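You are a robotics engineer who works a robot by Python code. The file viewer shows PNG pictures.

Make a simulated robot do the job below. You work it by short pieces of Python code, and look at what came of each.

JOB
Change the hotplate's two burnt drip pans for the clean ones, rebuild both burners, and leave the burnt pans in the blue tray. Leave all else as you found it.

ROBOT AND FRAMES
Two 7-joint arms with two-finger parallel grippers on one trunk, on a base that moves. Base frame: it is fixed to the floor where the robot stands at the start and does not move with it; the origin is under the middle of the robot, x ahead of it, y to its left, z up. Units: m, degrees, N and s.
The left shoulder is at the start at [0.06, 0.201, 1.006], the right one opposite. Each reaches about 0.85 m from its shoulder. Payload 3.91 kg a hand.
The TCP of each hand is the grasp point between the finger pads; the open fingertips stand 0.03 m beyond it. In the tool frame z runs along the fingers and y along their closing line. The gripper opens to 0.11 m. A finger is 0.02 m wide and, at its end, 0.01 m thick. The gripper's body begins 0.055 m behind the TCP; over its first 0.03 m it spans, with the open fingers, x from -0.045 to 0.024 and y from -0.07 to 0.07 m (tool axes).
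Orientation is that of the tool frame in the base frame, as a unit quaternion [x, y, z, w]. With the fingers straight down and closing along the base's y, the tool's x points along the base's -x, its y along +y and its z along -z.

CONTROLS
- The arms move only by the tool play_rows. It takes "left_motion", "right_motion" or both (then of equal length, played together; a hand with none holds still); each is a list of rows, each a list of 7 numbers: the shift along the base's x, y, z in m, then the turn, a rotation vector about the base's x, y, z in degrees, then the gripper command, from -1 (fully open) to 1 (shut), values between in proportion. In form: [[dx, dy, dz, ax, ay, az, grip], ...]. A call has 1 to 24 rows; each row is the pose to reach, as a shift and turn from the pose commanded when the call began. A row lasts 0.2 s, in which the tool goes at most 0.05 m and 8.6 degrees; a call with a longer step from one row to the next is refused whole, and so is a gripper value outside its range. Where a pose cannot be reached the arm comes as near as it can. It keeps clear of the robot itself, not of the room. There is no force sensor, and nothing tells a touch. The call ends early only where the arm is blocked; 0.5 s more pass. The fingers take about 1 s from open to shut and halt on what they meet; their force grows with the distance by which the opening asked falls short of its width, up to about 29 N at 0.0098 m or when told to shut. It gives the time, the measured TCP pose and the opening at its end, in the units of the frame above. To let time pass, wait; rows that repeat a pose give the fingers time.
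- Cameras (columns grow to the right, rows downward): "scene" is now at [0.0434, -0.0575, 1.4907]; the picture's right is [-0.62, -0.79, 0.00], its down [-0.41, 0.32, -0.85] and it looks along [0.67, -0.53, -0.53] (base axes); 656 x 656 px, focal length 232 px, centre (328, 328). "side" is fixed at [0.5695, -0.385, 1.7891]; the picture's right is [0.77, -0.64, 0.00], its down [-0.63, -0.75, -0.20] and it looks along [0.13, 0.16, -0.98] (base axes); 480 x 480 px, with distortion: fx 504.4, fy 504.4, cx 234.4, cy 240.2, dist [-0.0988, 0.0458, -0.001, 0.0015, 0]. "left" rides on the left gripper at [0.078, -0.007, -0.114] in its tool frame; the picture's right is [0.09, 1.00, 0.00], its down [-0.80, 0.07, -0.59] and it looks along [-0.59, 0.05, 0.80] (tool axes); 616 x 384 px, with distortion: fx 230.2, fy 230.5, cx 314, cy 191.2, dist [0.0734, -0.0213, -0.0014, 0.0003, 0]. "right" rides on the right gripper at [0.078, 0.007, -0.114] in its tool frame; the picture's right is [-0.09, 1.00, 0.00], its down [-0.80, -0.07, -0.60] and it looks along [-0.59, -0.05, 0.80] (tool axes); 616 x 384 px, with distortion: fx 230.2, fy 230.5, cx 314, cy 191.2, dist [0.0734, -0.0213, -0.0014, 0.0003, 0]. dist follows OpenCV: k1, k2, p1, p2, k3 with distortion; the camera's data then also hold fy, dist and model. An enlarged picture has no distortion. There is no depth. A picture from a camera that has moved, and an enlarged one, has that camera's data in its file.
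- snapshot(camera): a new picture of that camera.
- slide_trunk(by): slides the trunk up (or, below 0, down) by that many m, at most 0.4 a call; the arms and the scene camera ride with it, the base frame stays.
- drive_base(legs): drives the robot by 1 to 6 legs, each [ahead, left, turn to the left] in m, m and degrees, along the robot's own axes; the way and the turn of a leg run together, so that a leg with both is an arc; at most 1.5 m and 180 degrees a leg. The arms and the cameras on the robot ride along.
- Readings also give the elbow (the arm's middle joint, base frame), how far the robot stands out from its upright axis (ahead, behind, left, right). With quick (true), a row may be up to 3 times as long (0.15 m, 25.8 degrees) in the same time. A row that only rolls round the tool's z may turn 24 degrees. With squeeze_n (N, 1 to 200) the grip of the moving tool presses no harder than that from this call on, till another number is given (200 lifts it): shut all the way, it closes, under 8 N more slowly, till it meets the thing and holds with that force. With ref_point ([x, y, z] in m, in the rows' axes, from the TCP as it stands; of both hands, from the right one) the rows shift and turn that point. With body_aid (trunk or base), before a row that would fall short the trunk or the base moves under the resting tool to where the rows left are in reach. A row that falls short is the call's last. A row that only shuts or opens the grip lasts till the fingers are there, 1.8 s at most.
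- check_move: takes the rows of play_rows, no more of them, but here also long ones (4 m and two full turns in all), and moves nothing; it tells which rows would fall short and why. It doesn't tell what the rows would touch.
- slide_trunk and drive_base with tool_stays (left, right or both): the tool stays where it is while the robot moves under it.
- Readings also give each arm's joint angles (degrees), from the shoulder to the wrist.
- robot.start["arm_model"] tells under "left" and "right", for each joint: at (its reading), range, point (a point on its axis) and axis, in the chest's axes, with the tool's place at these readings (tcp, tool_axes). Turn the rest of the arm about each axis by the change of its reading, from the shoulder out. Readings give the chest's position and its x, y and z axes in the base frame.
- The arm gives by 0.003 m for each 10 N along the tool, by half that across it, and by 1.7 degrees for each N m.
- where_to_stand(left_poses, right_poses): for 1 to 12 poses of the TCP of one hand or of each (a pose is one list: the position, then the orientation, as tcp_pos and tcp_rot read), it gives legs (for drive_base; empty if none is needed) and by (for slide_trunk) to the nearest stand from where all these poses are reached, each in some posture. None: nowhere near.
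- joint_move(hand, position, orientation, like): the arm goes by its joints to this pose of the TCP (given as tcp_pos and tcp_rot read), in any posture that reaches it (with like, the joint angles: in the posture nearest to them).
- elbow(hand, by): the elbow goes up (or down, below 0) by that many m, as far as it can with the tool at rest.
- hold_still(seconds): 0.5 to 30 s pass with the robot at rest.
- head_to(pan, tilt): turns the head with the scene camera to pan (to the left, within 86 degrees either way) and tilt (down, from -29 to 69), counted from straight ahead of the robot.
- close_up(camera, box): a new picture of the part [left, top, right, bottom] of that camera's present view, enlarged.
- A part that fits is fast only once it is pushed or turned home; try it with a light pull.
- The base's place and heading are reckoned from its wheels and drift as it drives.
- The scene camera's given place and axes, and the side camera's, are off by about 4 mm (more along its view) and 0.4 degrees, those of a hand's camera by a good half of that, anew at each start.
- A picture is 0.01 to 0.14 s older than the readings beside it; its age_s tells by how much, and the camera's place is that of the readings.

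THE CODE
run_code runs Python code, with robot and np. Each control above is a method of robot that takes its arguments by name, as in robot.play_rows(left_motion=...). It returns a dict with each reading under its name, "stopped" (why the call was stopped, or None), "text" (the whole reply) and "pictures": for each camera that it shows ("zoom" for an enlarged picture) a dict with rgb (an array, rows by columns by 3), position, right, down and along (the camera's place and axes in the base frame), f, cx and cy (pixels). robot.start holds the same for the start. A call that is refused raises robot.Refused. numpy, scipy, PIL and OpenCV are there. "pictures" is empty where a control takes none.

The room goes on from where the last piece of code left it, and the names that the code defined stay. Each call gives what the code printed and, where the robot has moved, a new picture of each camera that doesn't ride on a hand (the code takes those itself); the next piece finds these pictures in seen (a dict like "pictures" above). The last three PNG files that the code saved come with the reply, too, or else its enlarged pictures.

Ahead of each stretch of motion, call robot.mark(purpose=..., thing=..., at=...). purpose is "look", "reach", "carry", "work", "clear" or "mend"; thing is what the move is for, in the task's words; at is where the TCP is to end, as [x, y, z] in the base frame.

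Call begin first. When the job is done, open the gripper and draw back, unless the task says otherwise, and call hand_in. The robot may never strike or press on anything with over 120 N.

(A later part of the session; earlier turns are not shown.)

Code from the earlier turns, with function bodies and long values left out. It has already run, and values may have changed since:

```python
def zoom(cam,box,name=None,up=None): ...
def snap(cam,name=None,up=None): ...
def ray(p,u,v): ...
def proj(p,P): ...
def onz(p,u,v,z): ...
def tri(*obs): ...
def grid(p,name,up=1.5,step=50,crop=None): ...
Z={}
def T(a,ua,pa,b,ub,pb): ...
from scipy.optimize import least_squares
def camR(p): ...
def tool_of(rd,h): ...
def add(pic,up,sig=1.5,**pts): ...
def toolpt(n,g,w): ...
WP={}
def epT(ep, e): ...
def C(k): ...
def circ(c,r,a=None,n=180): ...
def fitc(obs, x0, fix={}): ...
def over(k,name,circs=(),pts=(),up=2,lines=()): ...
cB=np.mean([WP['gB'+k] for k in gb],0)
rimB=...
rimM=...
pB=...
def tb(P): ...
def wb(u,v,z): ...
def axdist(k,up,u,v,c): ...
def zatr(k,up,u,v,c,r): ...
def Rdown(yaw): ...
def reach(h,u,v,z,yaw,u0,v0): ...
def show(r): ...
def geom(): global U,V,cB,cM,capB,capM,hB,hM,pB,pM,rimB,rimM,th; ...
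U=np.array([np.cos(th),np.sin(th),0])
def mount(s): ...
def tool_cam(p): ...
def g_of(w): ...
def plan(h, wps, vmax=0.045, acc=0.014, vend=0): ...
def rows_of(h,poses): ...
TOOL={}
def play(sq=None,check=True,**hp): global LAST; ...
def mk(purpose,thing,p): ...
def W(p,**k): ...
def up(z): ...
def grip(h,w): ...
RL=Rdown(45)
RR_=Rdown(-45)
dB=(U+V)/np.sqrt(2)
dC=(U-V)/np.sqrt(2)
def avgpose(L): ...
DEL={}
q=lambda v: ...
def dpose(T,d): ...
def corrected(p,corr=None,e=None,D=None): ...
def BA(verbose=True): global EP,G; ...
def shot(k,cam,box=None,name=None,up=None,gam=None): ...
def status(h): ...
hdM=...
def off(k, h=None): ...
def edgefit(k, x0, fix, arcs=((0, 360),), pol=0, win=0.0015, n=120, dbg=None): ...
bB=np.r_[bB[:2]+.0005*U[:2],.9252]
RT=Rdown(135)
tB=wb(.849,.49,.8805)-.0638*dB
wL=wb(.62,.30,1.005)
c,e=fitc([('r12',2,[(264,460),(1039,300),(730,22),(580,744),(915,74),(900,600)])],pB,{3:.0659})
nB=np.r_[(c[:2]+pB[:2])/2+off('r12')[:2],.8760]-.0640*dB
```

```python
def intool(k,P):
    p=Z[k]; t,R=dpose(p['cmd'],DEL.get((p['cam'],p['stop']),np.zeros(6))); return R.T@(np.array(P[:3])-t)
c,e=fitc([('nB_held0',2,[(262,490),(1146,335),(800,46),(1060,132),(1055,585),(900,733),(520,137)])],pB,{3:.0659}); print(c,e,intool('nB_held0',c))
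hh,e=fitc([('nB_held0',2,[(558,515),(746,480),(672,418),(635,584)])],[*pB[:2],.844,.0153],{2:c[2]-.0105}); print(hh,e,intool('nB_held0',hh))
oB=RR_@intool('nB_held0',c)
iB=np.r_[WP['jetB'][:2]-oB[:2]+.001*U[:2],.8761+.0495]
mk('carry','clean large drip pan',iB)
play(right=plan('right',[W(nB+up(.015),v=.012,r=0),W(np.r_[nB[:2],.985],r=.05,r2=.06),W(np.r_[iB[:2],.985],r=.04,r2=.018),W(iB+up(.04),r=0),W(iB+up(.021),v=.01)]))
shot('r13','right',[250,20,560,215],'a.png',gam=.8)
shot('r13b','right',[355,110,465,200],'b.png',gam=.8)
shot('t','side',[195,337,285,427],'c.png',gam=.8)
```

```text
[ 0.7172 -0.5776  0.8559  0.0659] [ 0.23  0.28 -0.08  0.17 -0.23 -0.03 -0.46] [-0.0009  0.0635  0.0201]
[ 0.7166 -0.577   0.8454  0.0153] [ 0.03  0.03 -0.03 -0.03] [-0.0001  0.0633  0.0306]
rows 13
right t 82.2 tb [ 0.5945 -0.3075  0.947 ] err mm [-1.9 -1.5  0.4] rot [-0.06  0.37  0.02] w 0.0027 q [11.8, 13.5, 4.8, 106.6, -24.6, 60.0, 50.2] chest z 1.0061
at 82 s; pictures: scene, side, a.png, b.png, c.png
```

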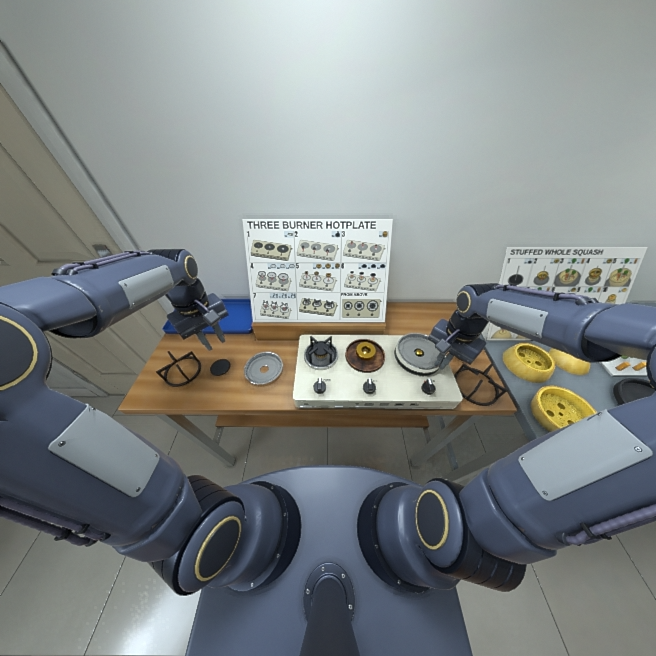

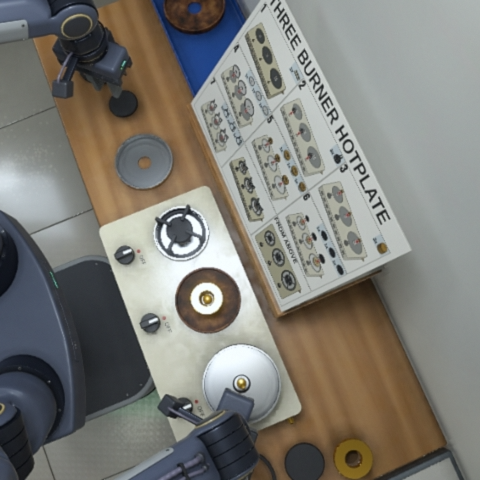

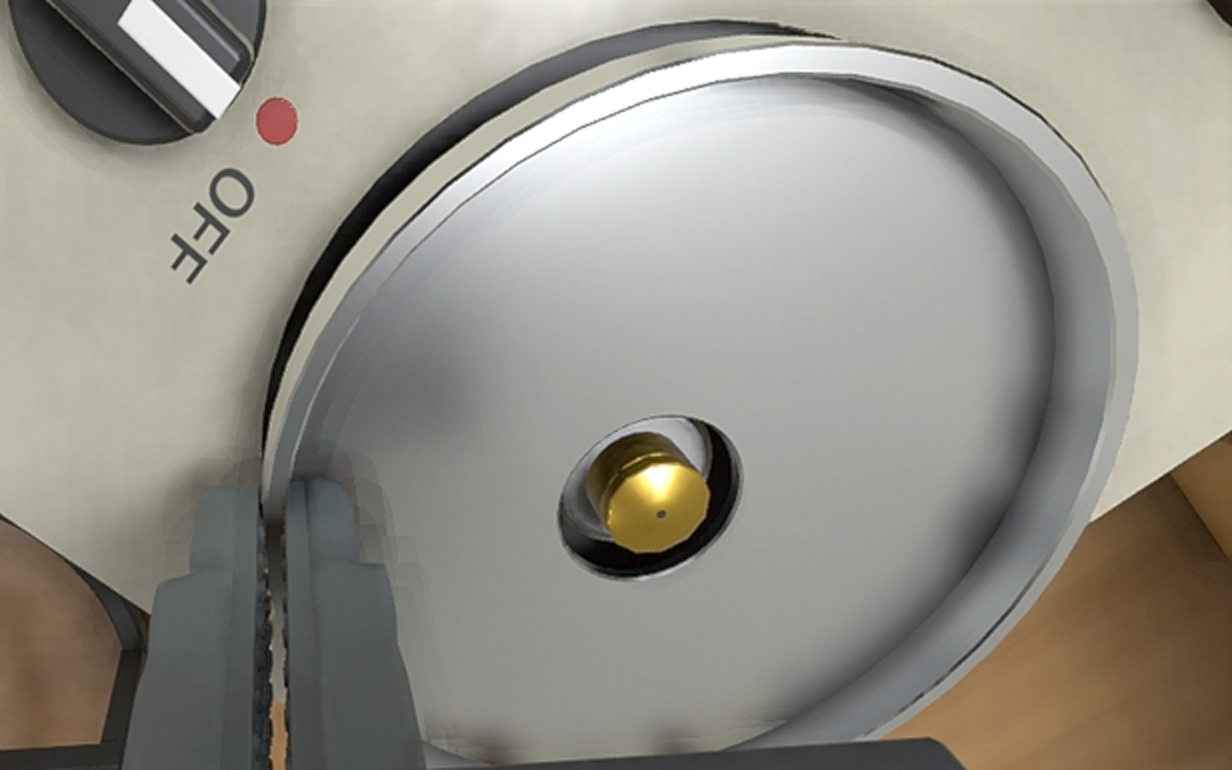

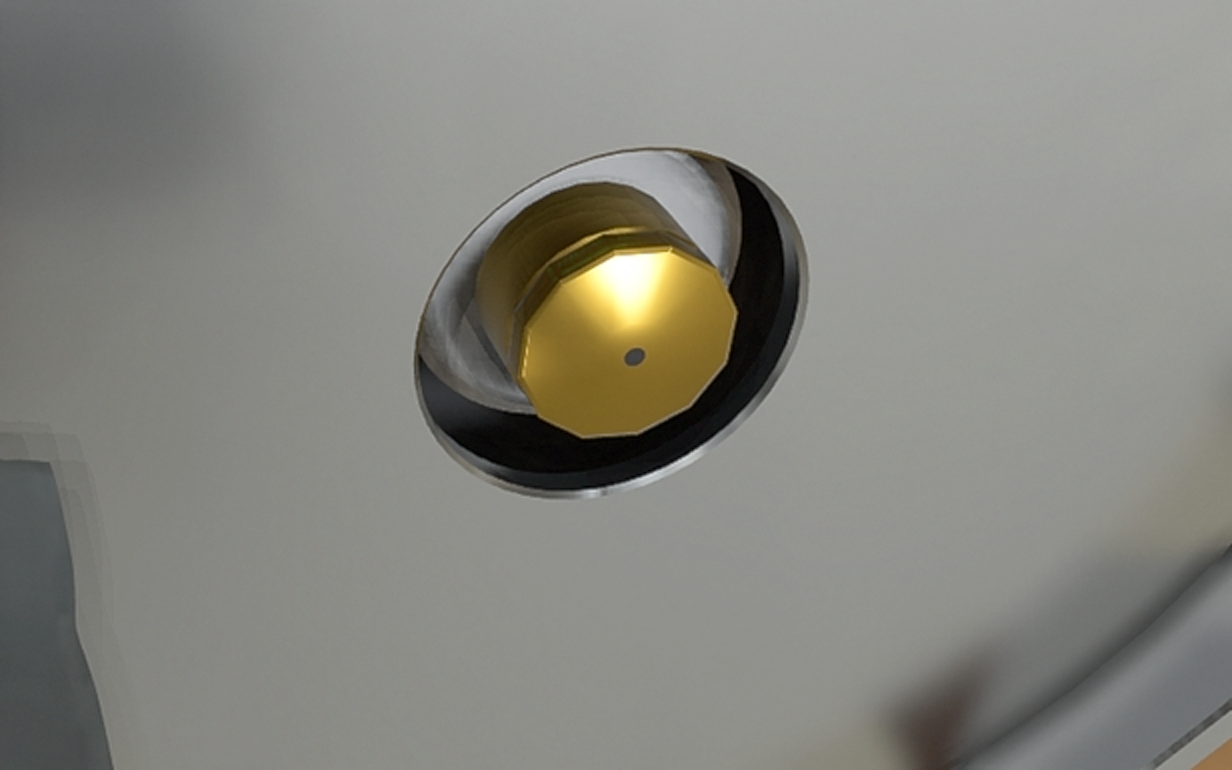

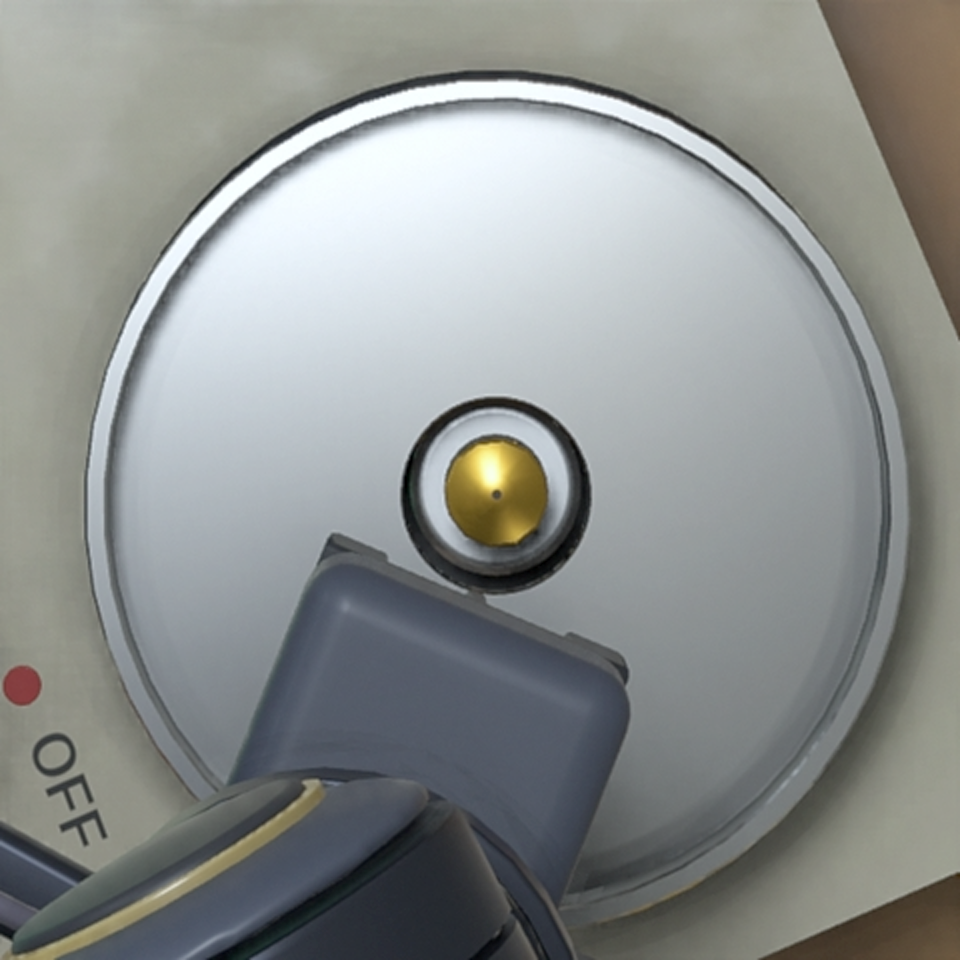

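```python
Z['sd_n1']=Z['t']
h_,e=fitc([('sd_n1',2,[(401,495),(592,495),(496,396),(496,594)])],[*cB[:2],.914,.0153],{2:.9145}); print(h_,e,(tb(h_)-tb(WP['jetB']))*1000)
rec,e=fitc([('sd_eB',2,[(91,490),(900,490),(495,70),(497,909)])],[*cB[:2],.894,.0665],{2:.8945}); print(rec,e,(tb(rec)-tb(WP['jetB']))*1000)
jB=onz(C('sd_eB'),496.5/2,494/2,.9185); print(tb(jB))
iB[:2]+=(rec[:2]+jB[:2])/2-h_[:2]
mk('carry','clean large drip pan',iB)
play(right=plan('right',[W(iB+up(.0165),v=.005,r=.002),W(iB+up(.006),v=.005)]))
shot('r14','right',[250,20,560,215],'a.png',gam=.8)
shot('sd_n2','side',[195,337,285,427],'c.png',gam=.8)
```

```text
[ 0.5321 -0.4429  0.9145  0.0154] [ 0.01  0.01 -0.01 -0.01] [-0.1207 -0.384  -4.1282]
[ 0.5324 -0.4427  0.8945  0.0668] [ 0.  0. -0. -0.] [  0.0158  -0.0513 -24.1282]
[ 0.6409 -0.2617  0.9185]
rows 4
right t 83.4 tb [ 0.5963 -0.3054  0.9323] err mm [-0.3  0.2  0.7] rot [-0.15  0.32  0.05] w 0.0027 q [11.8, 15.1, 4.3, 107.5, -25.4, 57.6, 51.0] chest z 1.0061
at 83 s; pictures: scene, side, a.png, c.png
```

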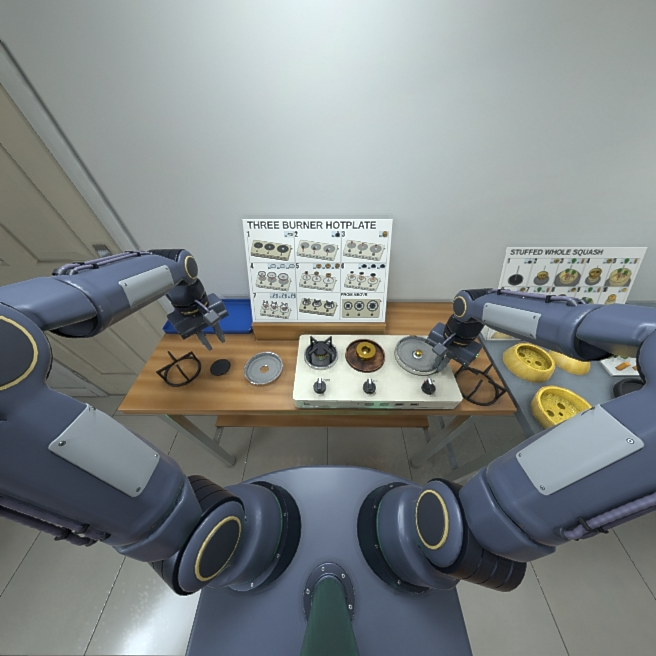

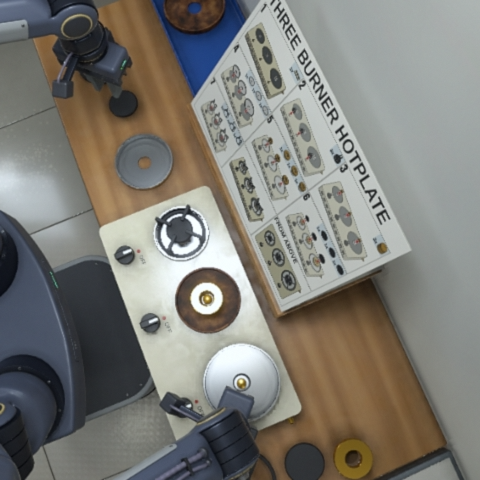

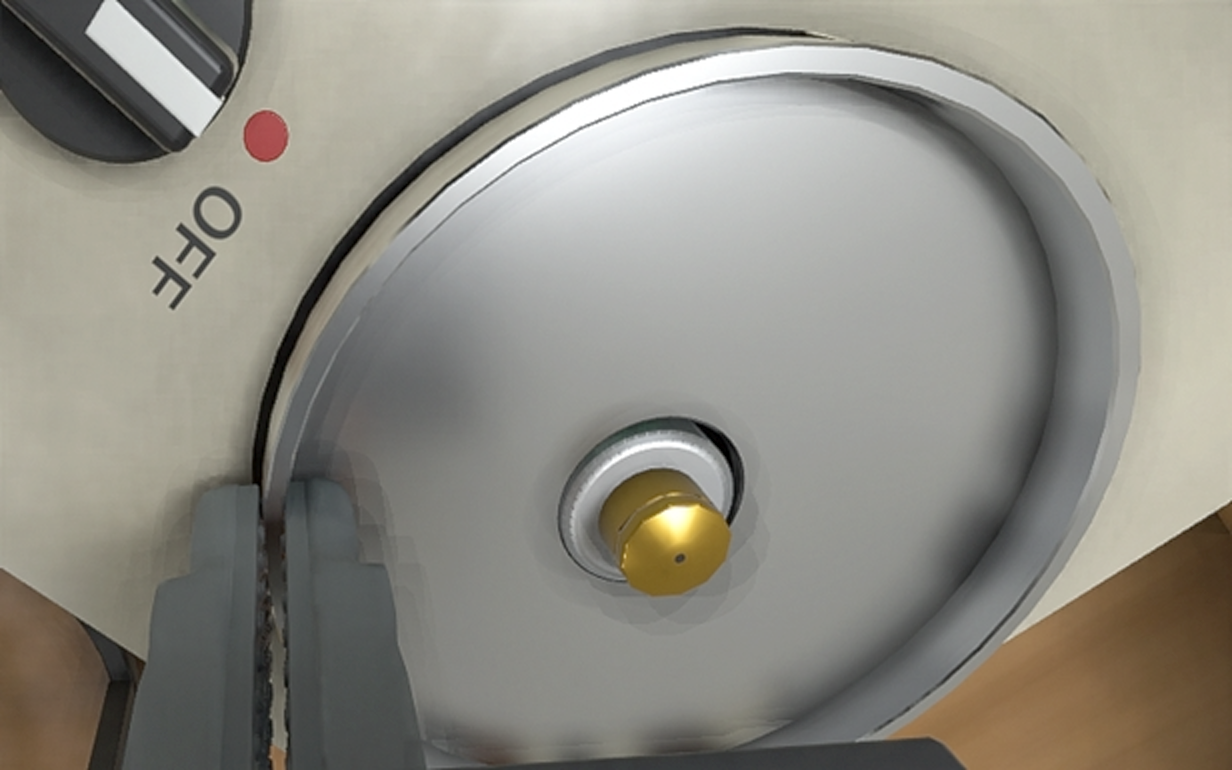

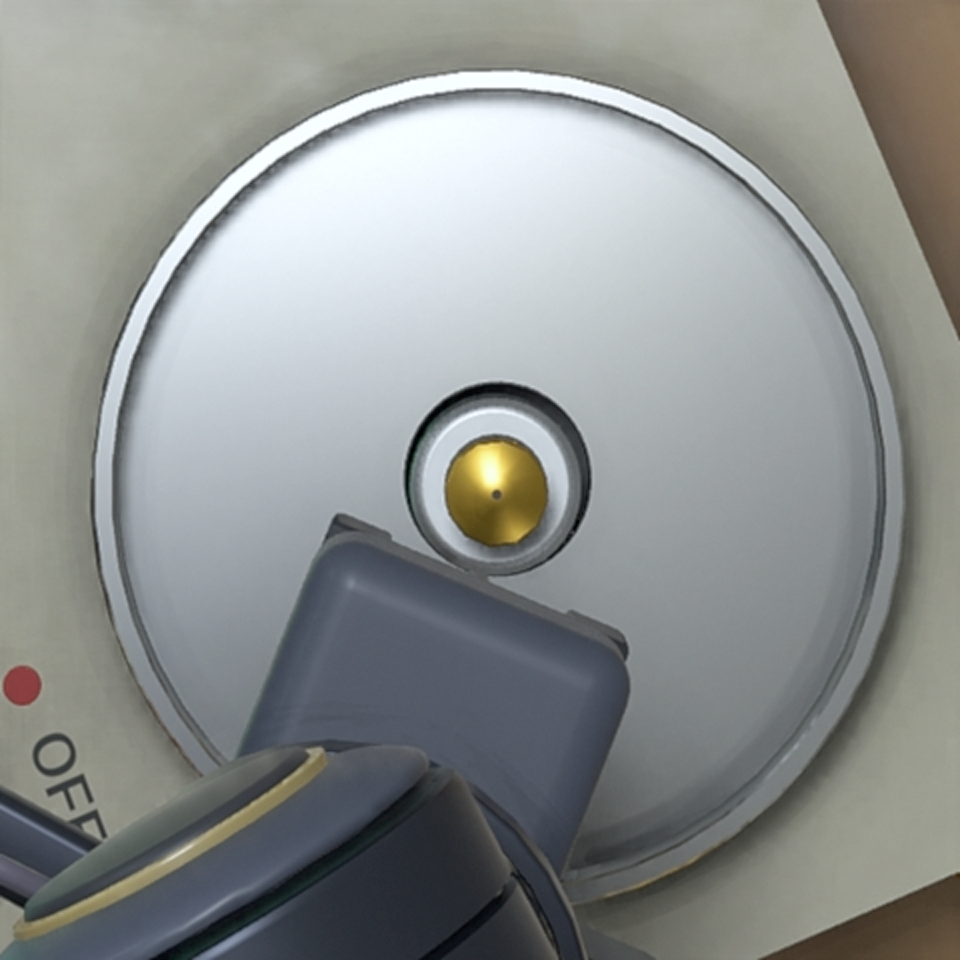

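```python
h_,e=fitc([('sd_n2',2,[(404,479),(592,479),(498,381),(498,576)])],[*cB[:2],.9,.0153],{2:.8997}); print(h_,e,(tb(h_)-tb(jB))*1000)
iB[:2]+=(rec[:2]+jB[:2])/2-h_[:2]; iB[2]=.9240
mk('carry','clean large drip pan',iB)
play(right=plan('right',[W(iB+up(.007),v=.002,r=.0005),W(iB,v=.003)]),check=False)
shot('r15','right',[250,20,560,215],'a.png',gam=.8)
shot('sd_n3','side',[195,337,285,427],'c.png',gam=.8)
shot('t','scene',[392,320,452,380],'b.png',gam=.8)
```

```text
[ 0.5334 -0.442   0.8997  0.0154] [-0. -0.  0.  0.] [  0.8135   0.8502 -18.8   ]
rows 3
right t 84.4 tb [ 0.596  -0.3055  0.9256] err mm [0.3 1.  1.6] rot [-0.01  0.2   0.1 ] w 0.0027 q [12.2, 15.6, 4.1, 108.1, -25.5, 56.1, 50.9] chest z 1.0061
at 84 s; pictures: scene, side, a.png, c.png, b.png
```

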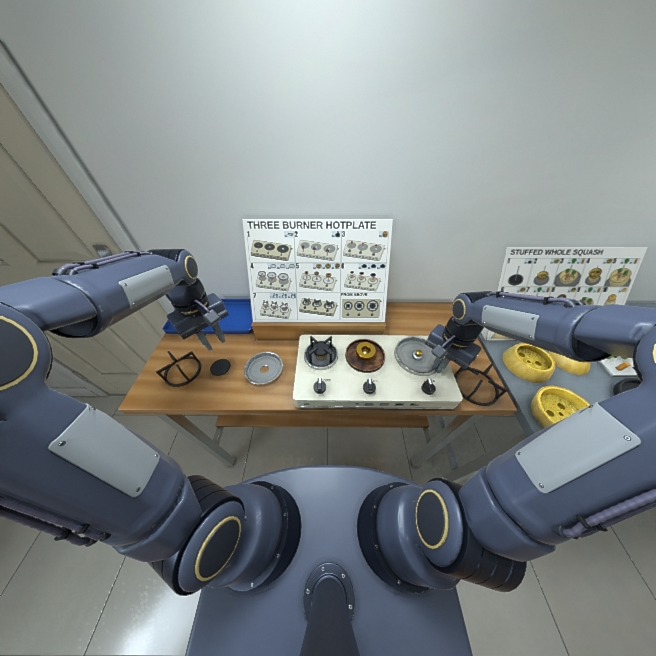

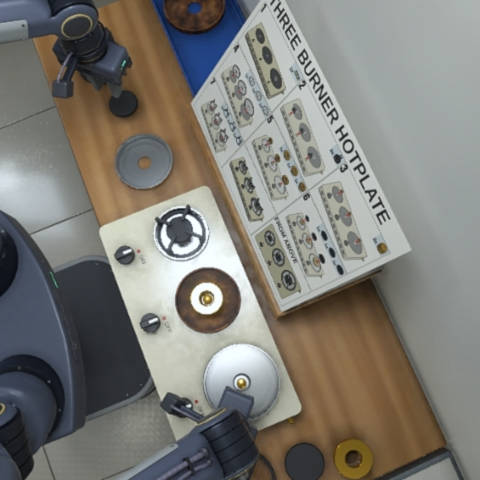

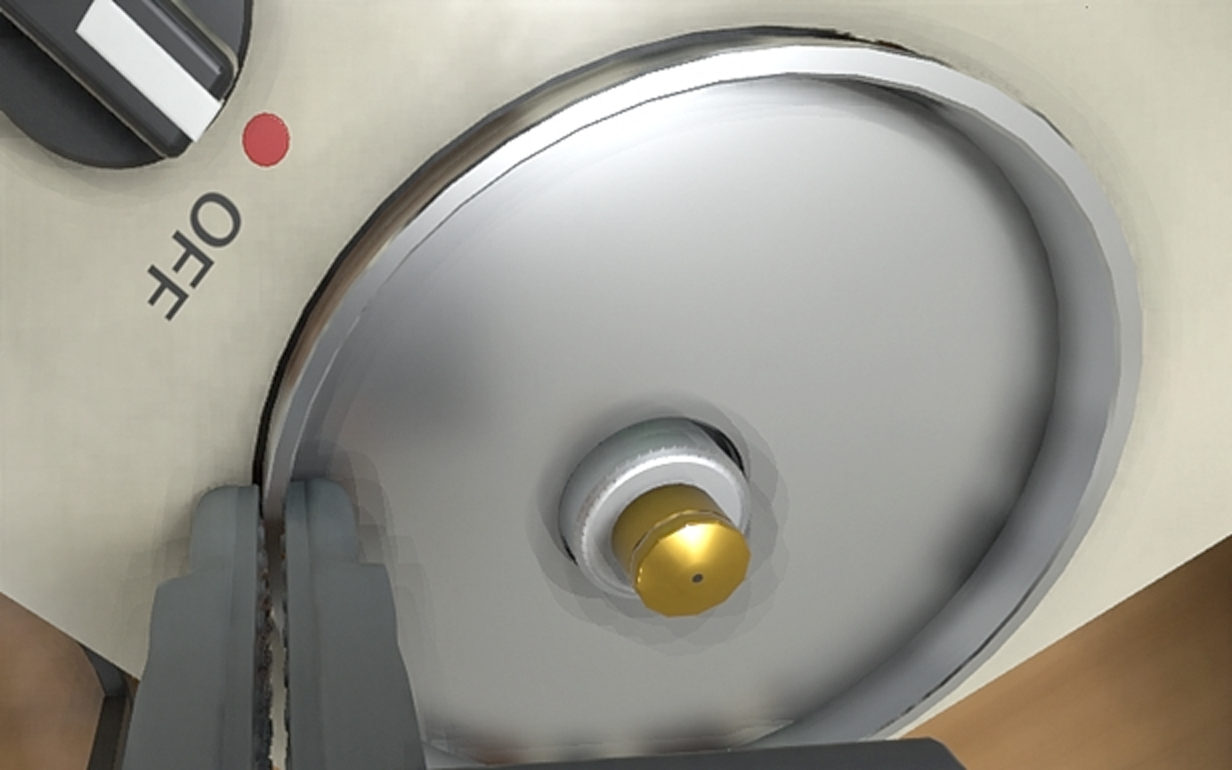

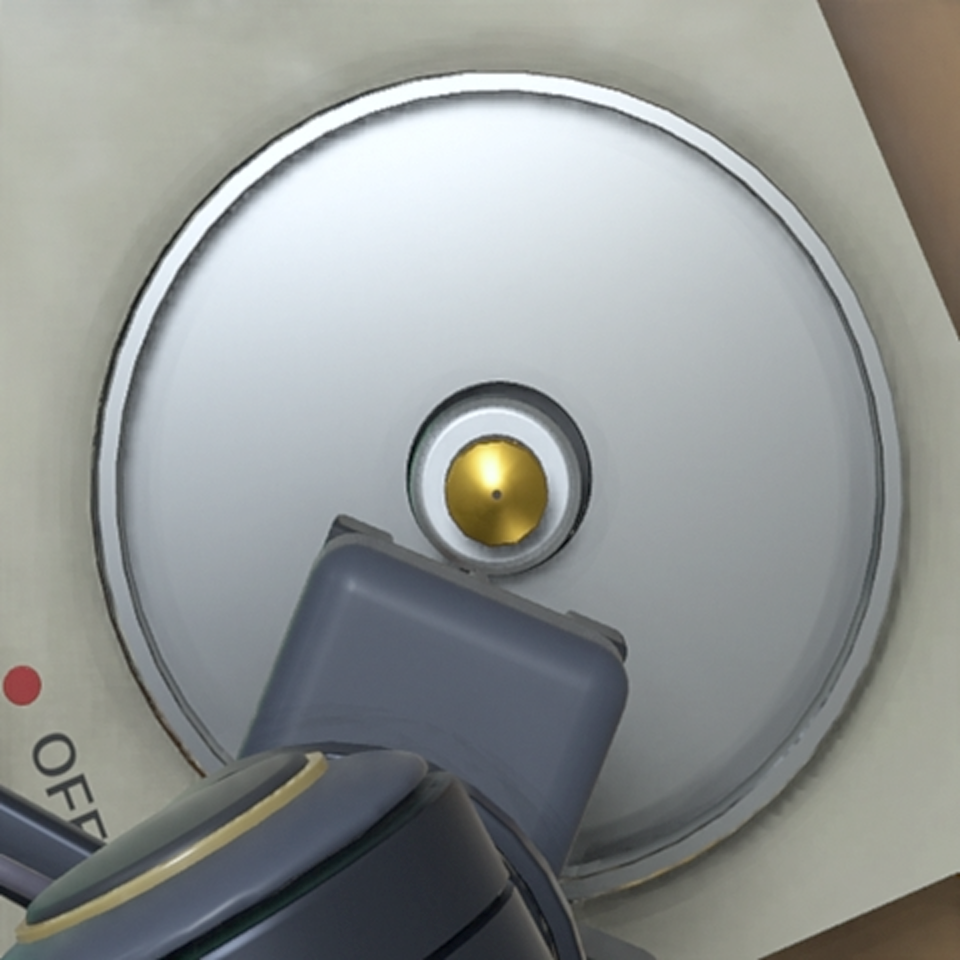

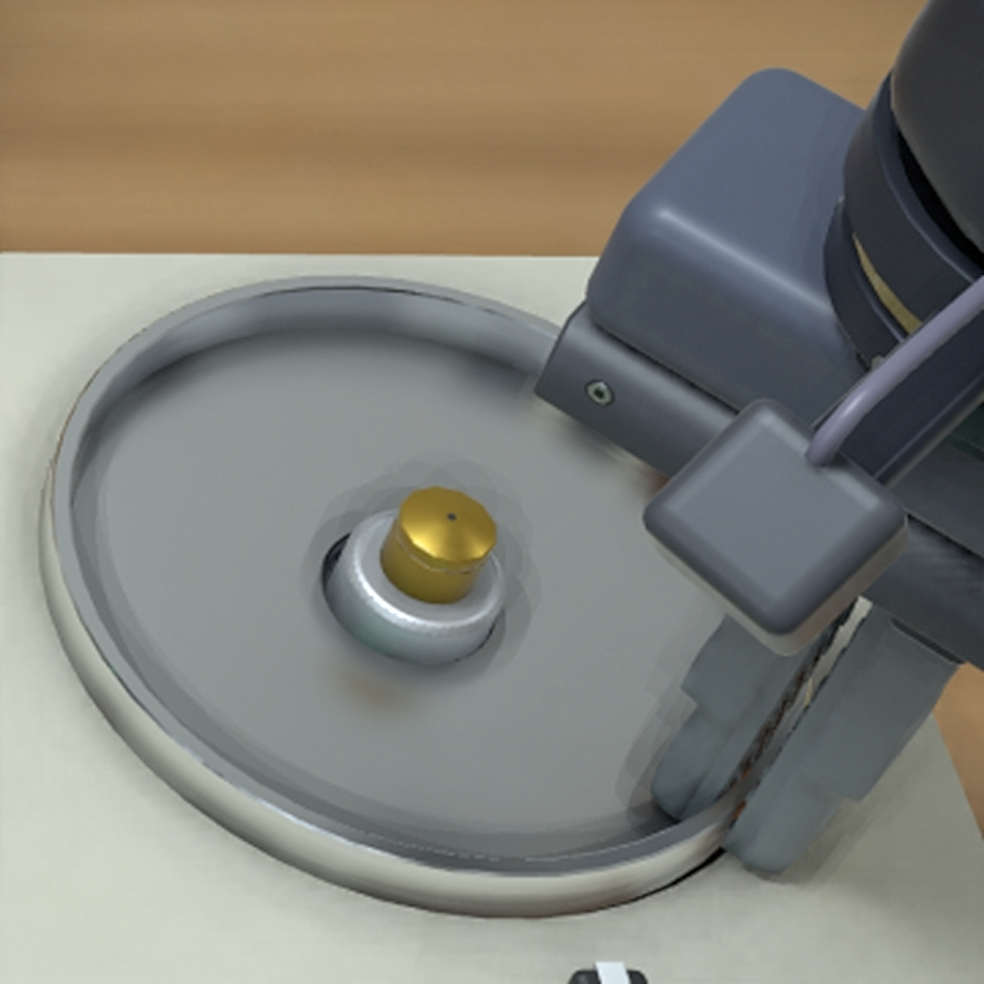

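```python
mk('clear','clean large drip pan',iB+up(.03))
play(right=[(iB,RR_,g_of(.024))],check=False)
shot('r16','right',[250,20,560,215],'b.png',gam=.8)
hM_=np.r_[WP['jetM'][:2]+.001*U[:2],.941]
mk('reach','middle burner head',hM_)
play(right=plan('right',[W(iB+up(.015),v=.015,r=0),W(np.r_[iB[:2],.988],r=.04,r2=.06),W(np.r_[hM_[:2],.988],r=.05,r2=.018,g=g_of(.078)),W(hM_+up(.028))]))
shot('r17','right',[190,30,440,215],'a.png',gam=.8)
shot('sd_n4','side',[195,337,285,427],'c.png',gam=.8)
```

```text
rows 1
right t 85.2 tb [ 0.5963 -0.3051  0.9256] err mm [0.6 1.4 1.6] rot [-0.03  0.23  0.11] w 0.0237 q [12.2, 15.6, 4.1, 108.1, -25.5, 56.2, 51.0] chest z 1.0061
rows 10
right t 87.7 tb [ 0.6425 -0.1036  0.9693] err mm [0.1 3.2 0.3] rot [-0.08  0.05  0.04] w 0.0774 q [-10.3, 29.0, 14.7, 95.3, -27.7, 67.7, 81.9] chest z 1.0065
at 88 s; pictures: scene, side, b.png, a.png, c.png
```

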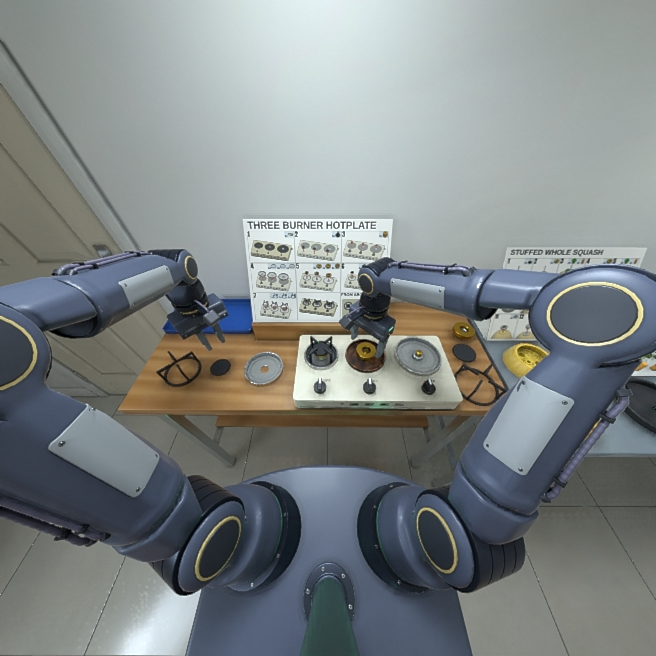

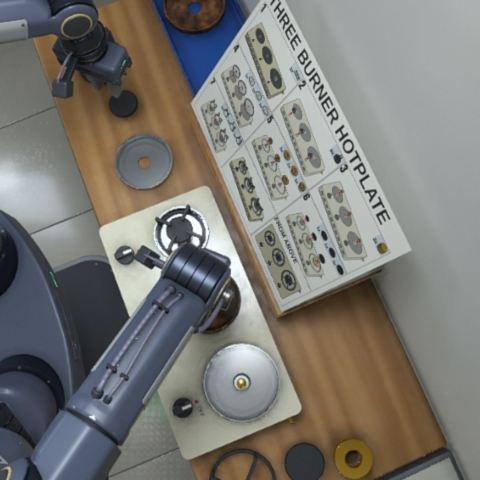

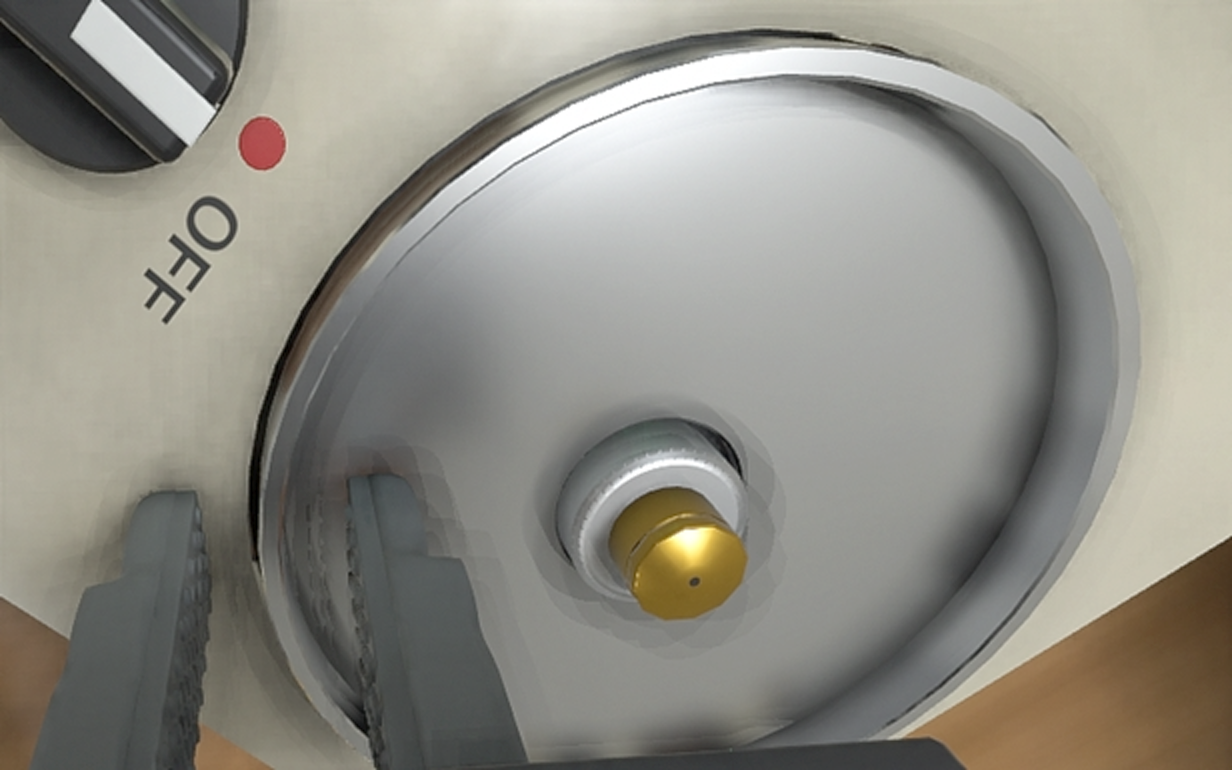

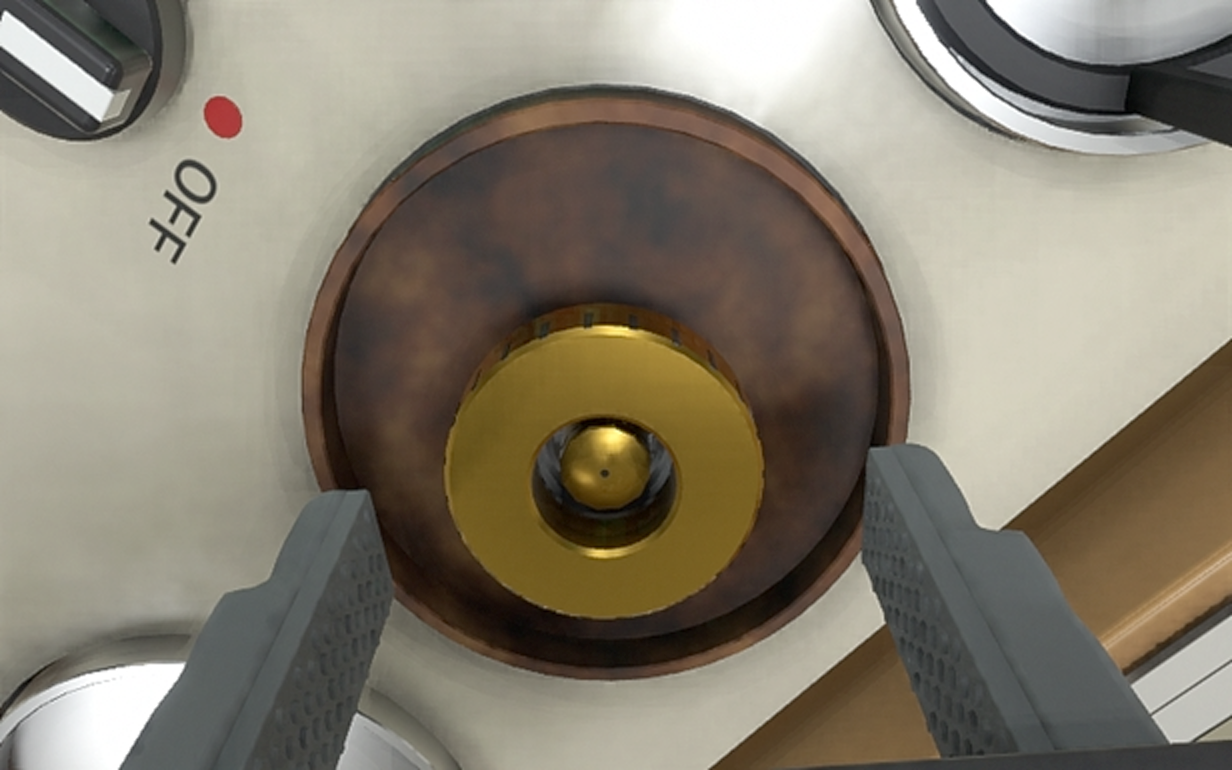

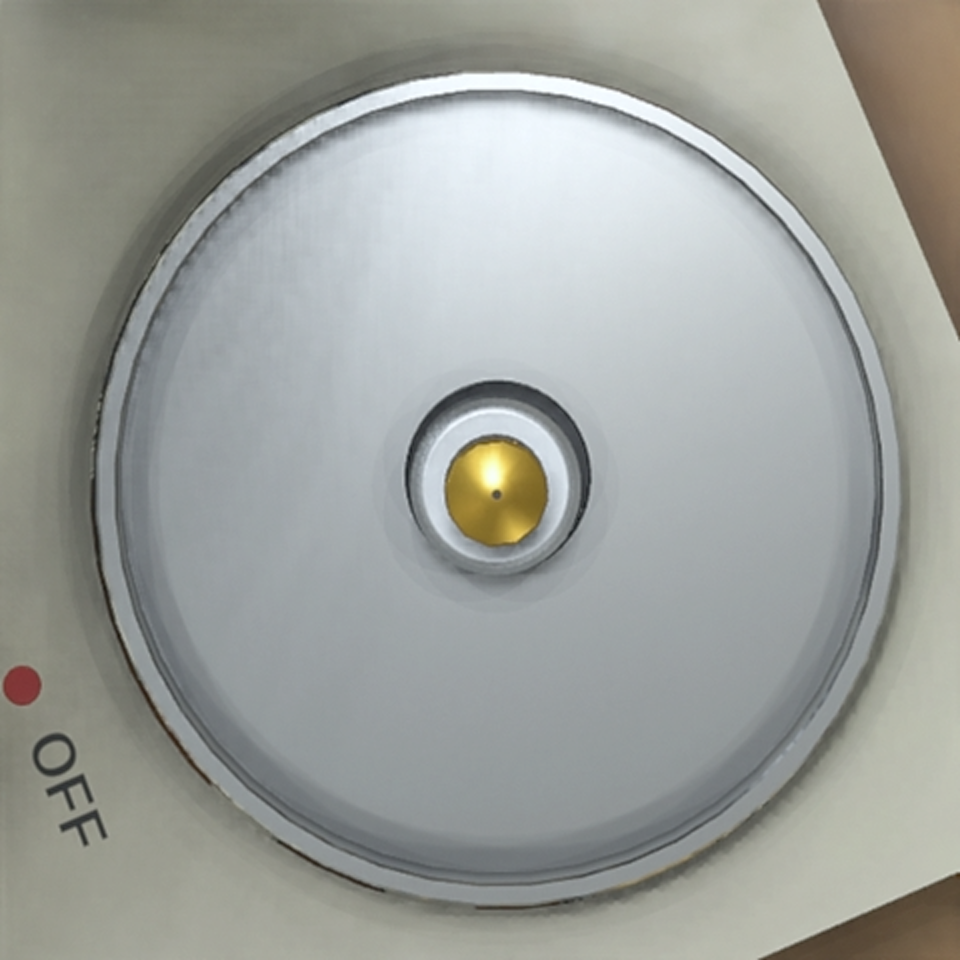

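```python
def fit3(obs,x0,r):
    rays=[ray(C(k),u/up_,v/up_) for k,up_,pts in obs for u,v in pts]
    def res(x):
        n=np.array([-x[3],-x[4],1]); out=[]
        for o,d in rays:
            P=o+d*((x[:3]-o)@n)/(d@n); out.append(np.linalg.norm(P-x[:3])-r)
        return np.array(out)*1000
    s=least_squares(res,np.r_[x0[:3],0,0],x_scale=[.001]*3+[.01]*2,loss='soft_l1',f_scale=.3)
    print('centre',tb(s.x[:3]),'tilt deg (u,v)',np.degrees(tb(np.r_[s.x[3:],0])[:2]),'res',s.fun.round(2)); return s.x
fit3([('r16',2,[(261,540),(1140,340),(800,47),(1060,135),(1055,580),(900,728),(520,138),(300,672),(330,330)])],rimB,.0659)
fit3([('r12',2,[(264,460),(1039,300),(730,22),(580,744),(915,74),(900,600),(330,648),(450,122)])],pB,.0659)
shot('sc_n4','scene',[392,320,452,380],'b.png',gam=.8)
over('sc_n4','c.png',[rimB],up=1.5,pts=[WP['jetB']])
```

```text
centre [ 0.6425 -0.2608  0.9035] tilt deg (u,v) [-0.4318 -0.1933] res [ 0.9  -0.12  0.04  0.09  0.01  0.03 -0.04 -0.2  -0.17]
centre [ 0.8588 -0.3345  0.8554] tilt deg (u,v) [0.307  0.3569] res [-0.16  0.21  0.01  0.01 -0.25 -0.08  0.08  0.16]
at 88 s; pictures: b.png, c.png
```

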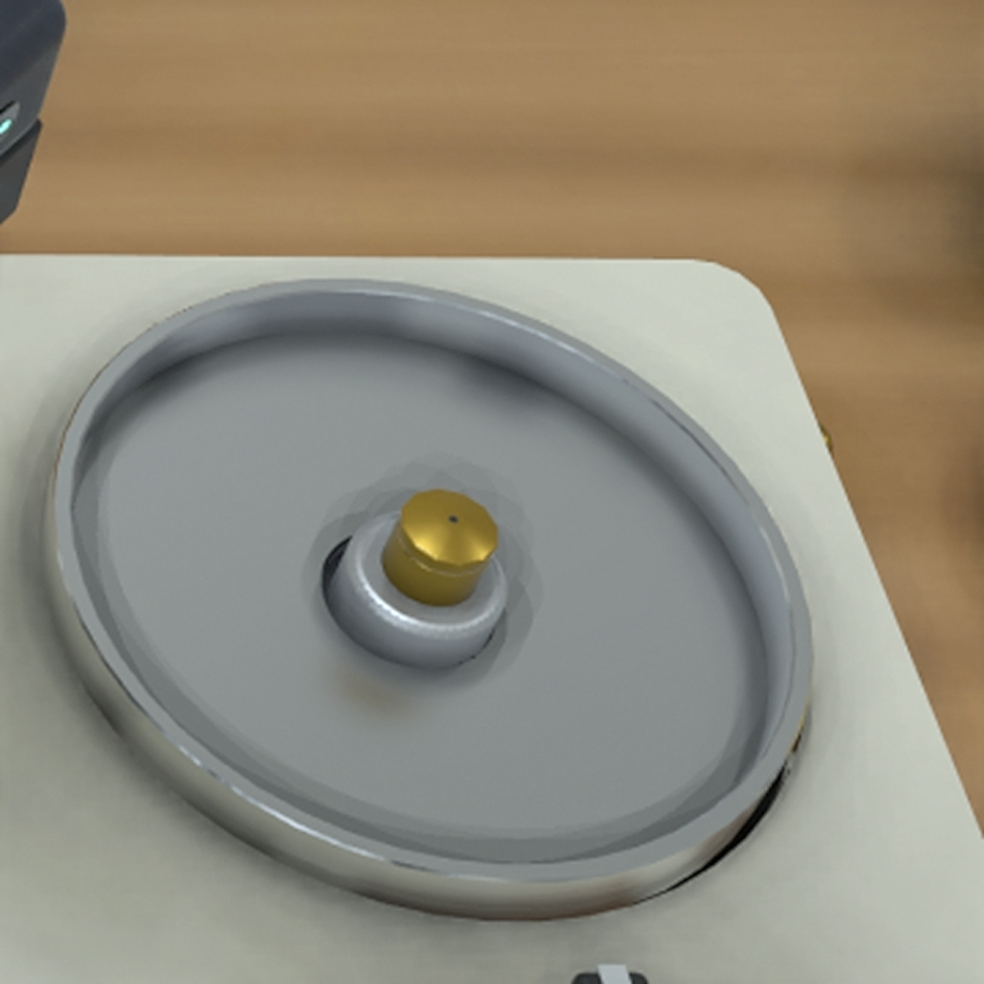

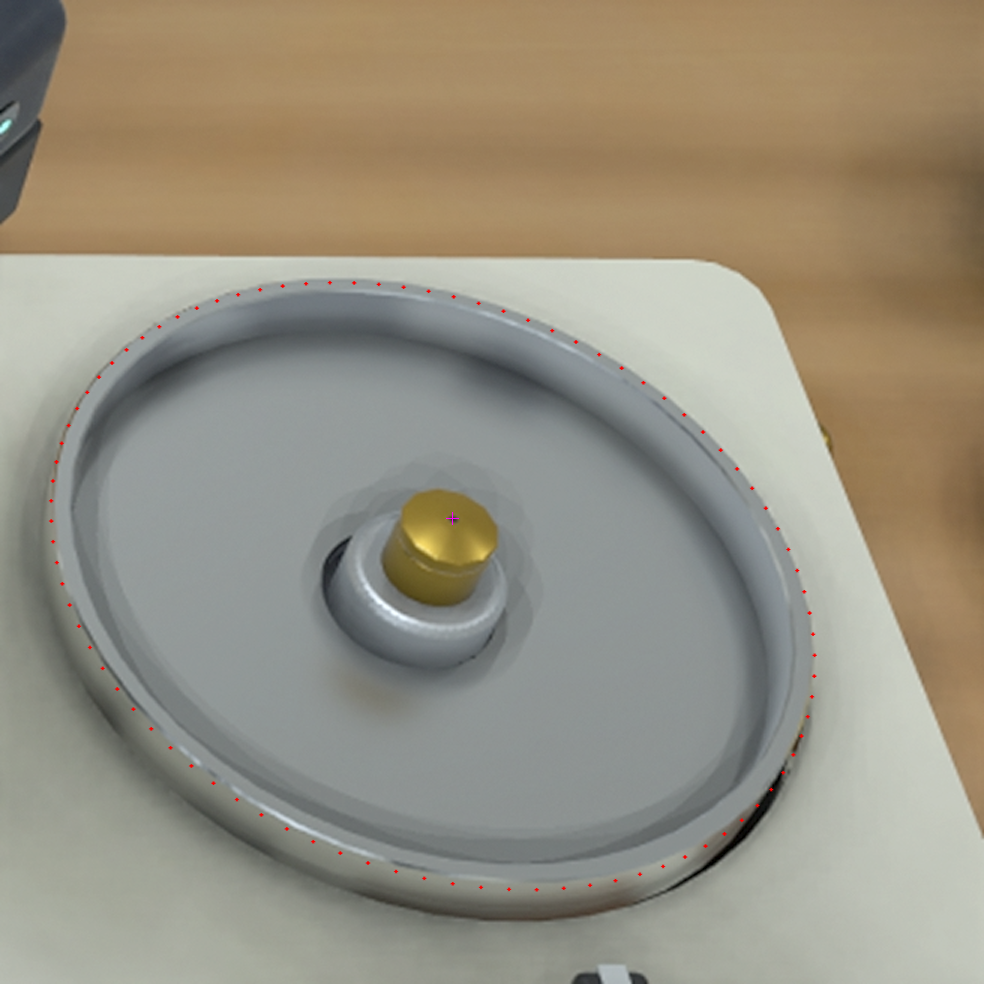

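```python
c,e=fitc([('r17',2,[(444,475),(765,470),(605,618),(605,323)])],hdM,{3:.028}); print(c,e,tb(c),tb(off('r17')))
add('r17',2,dotM=(223,117),jetM=(605,473),kMf=(104,110))
hM_=np.r_[c[:2]+off('r17')[:2]*.8,.9408]; print(tb(hM_))
mk('reach','middle burner head',hM_)
play(right=plan('right',[W(hM_,v=.012)])+[(hM_,RR_,1.)],sq=200)
shot('hM_held0','right',[190,30,440,215],'a.png',gam=.8); hM_true=TOOL['right'][0].copy()
```

```text
[ 0.5786 -0.294   0.9249  0.028 ] [ 0.01  0.01 -0.01 -0.01] [ 0.6403 -0.1061  0.9249] [-0.     -0.0021 -0.0002]
[ 0.6402 -0.1078  0.9408]
rows 4
right t 89.7 tb [ 0.64   -0.1073  0.9422] err mm [-0.2  0.5  1.4] rot [-0.08  0.18 -0.03] w 0.0537 q [-9.5, 30.5, 13.6, 98.3, -28.7, 63.2, 82.4] chest z 1.0056
at 90 s; pictures: scene, side, a.png
```

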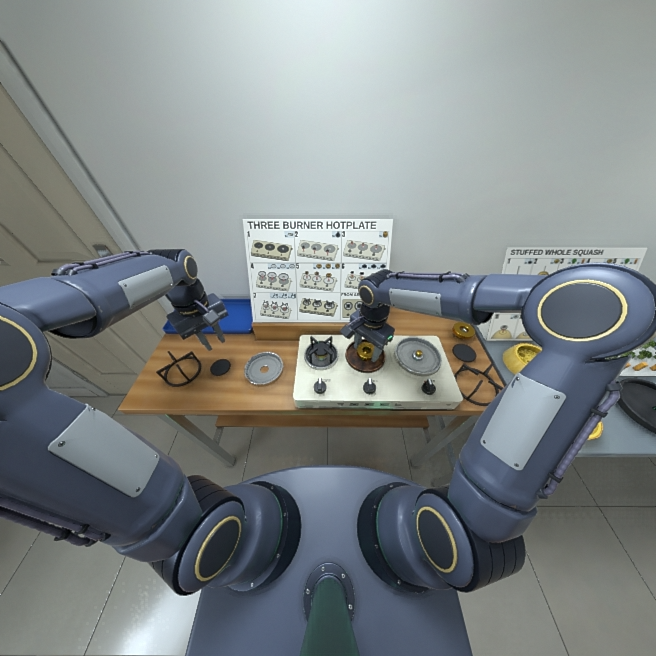

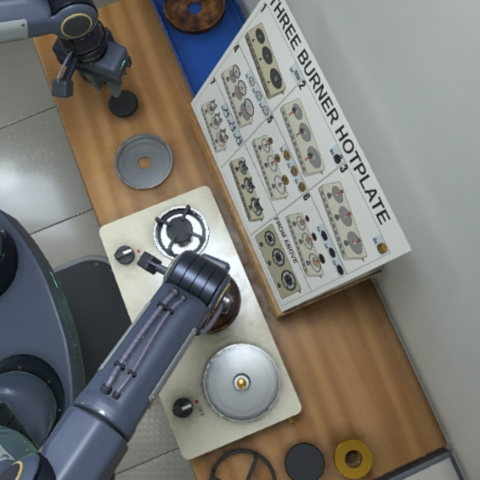

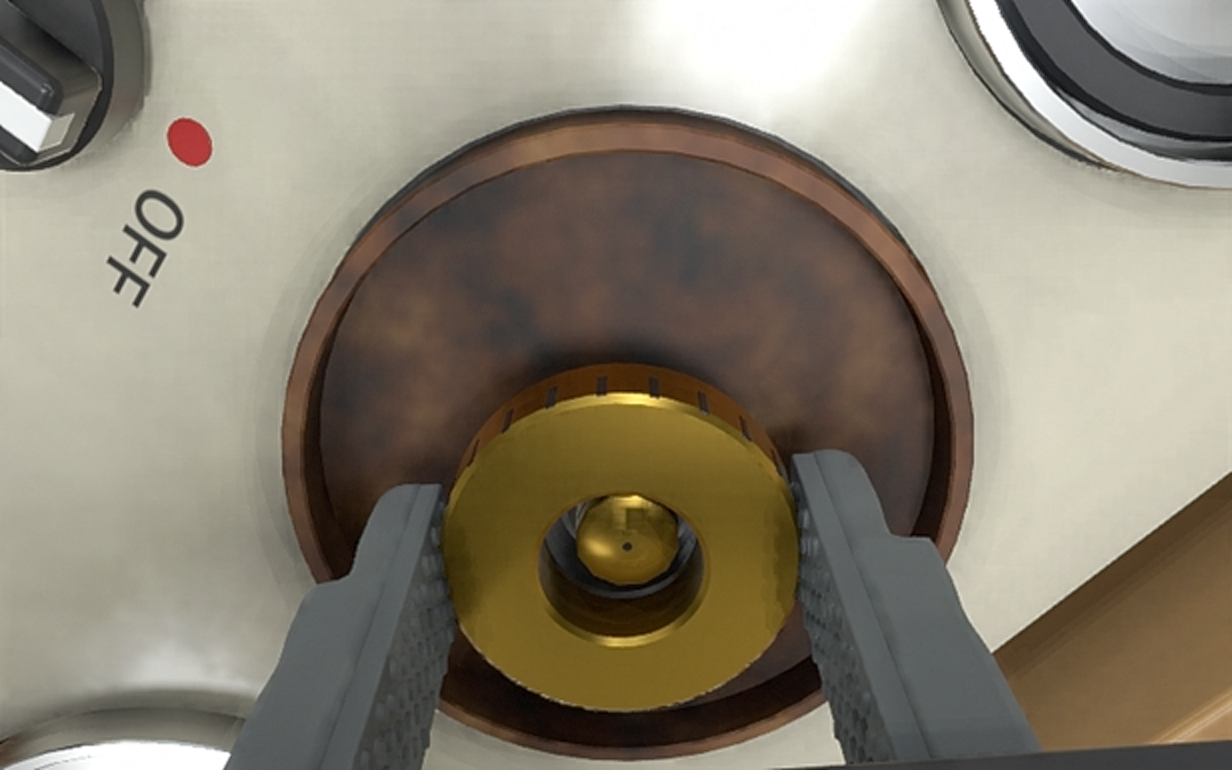

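```python
wR=wb(.645,-.31,.995)
mk('carry','middle burner head',wR)
play(right=plan('right',[W(hM_+up(.012)+.0004*dB,v=.006,r=0),W(hM_+up(.032)+.0004*dB,v=.012,r=0),W(np.r_[hM_[:2],.995],r=.02,r2=.04),W(wR)]))
shot('sd_sM','side',[168,260,248,340],'b.png',gam=.7)
bM=np.r_[rimM[:2],.9245]-.0559*dC
mk('reach','middle burnt drip pan',bM)
play(left=plan('left',[W(np.r_[bM[:2],1.005],r=.045,r2=.04),W(bM+up(.024))]),sq=200)
shot('l13','left',[60,20,370,215],'a.png',gam=.8)
over('l13','c.png',[rimM],pts=[WP['jetM']])
```

```text
rows 11
right t 92.3 tb [ 0.6435 -0.3112  0.9934] err mm [-1.5 -1.2 -1.6] rot [-0.1   0.17  0.06] w 0.0537 q [11.9, 17.6, 8.9, 92.0, -24.2, 71.1, 49.6] chest z 1.0055
rows 12
left t 95.9 tb [ 0.6005 -0.0664  0.9471] err mm [-1.5  1.1 -1.4] rot [0.13 0.05 0.08] w 0.0255 q [-49.8, 42.5, -13.7, 89.3, -7.4, 62.0, 87.8] chest z 1.0061
at 96 s; pictures: scene, side, b.png, a.png, c.png
```

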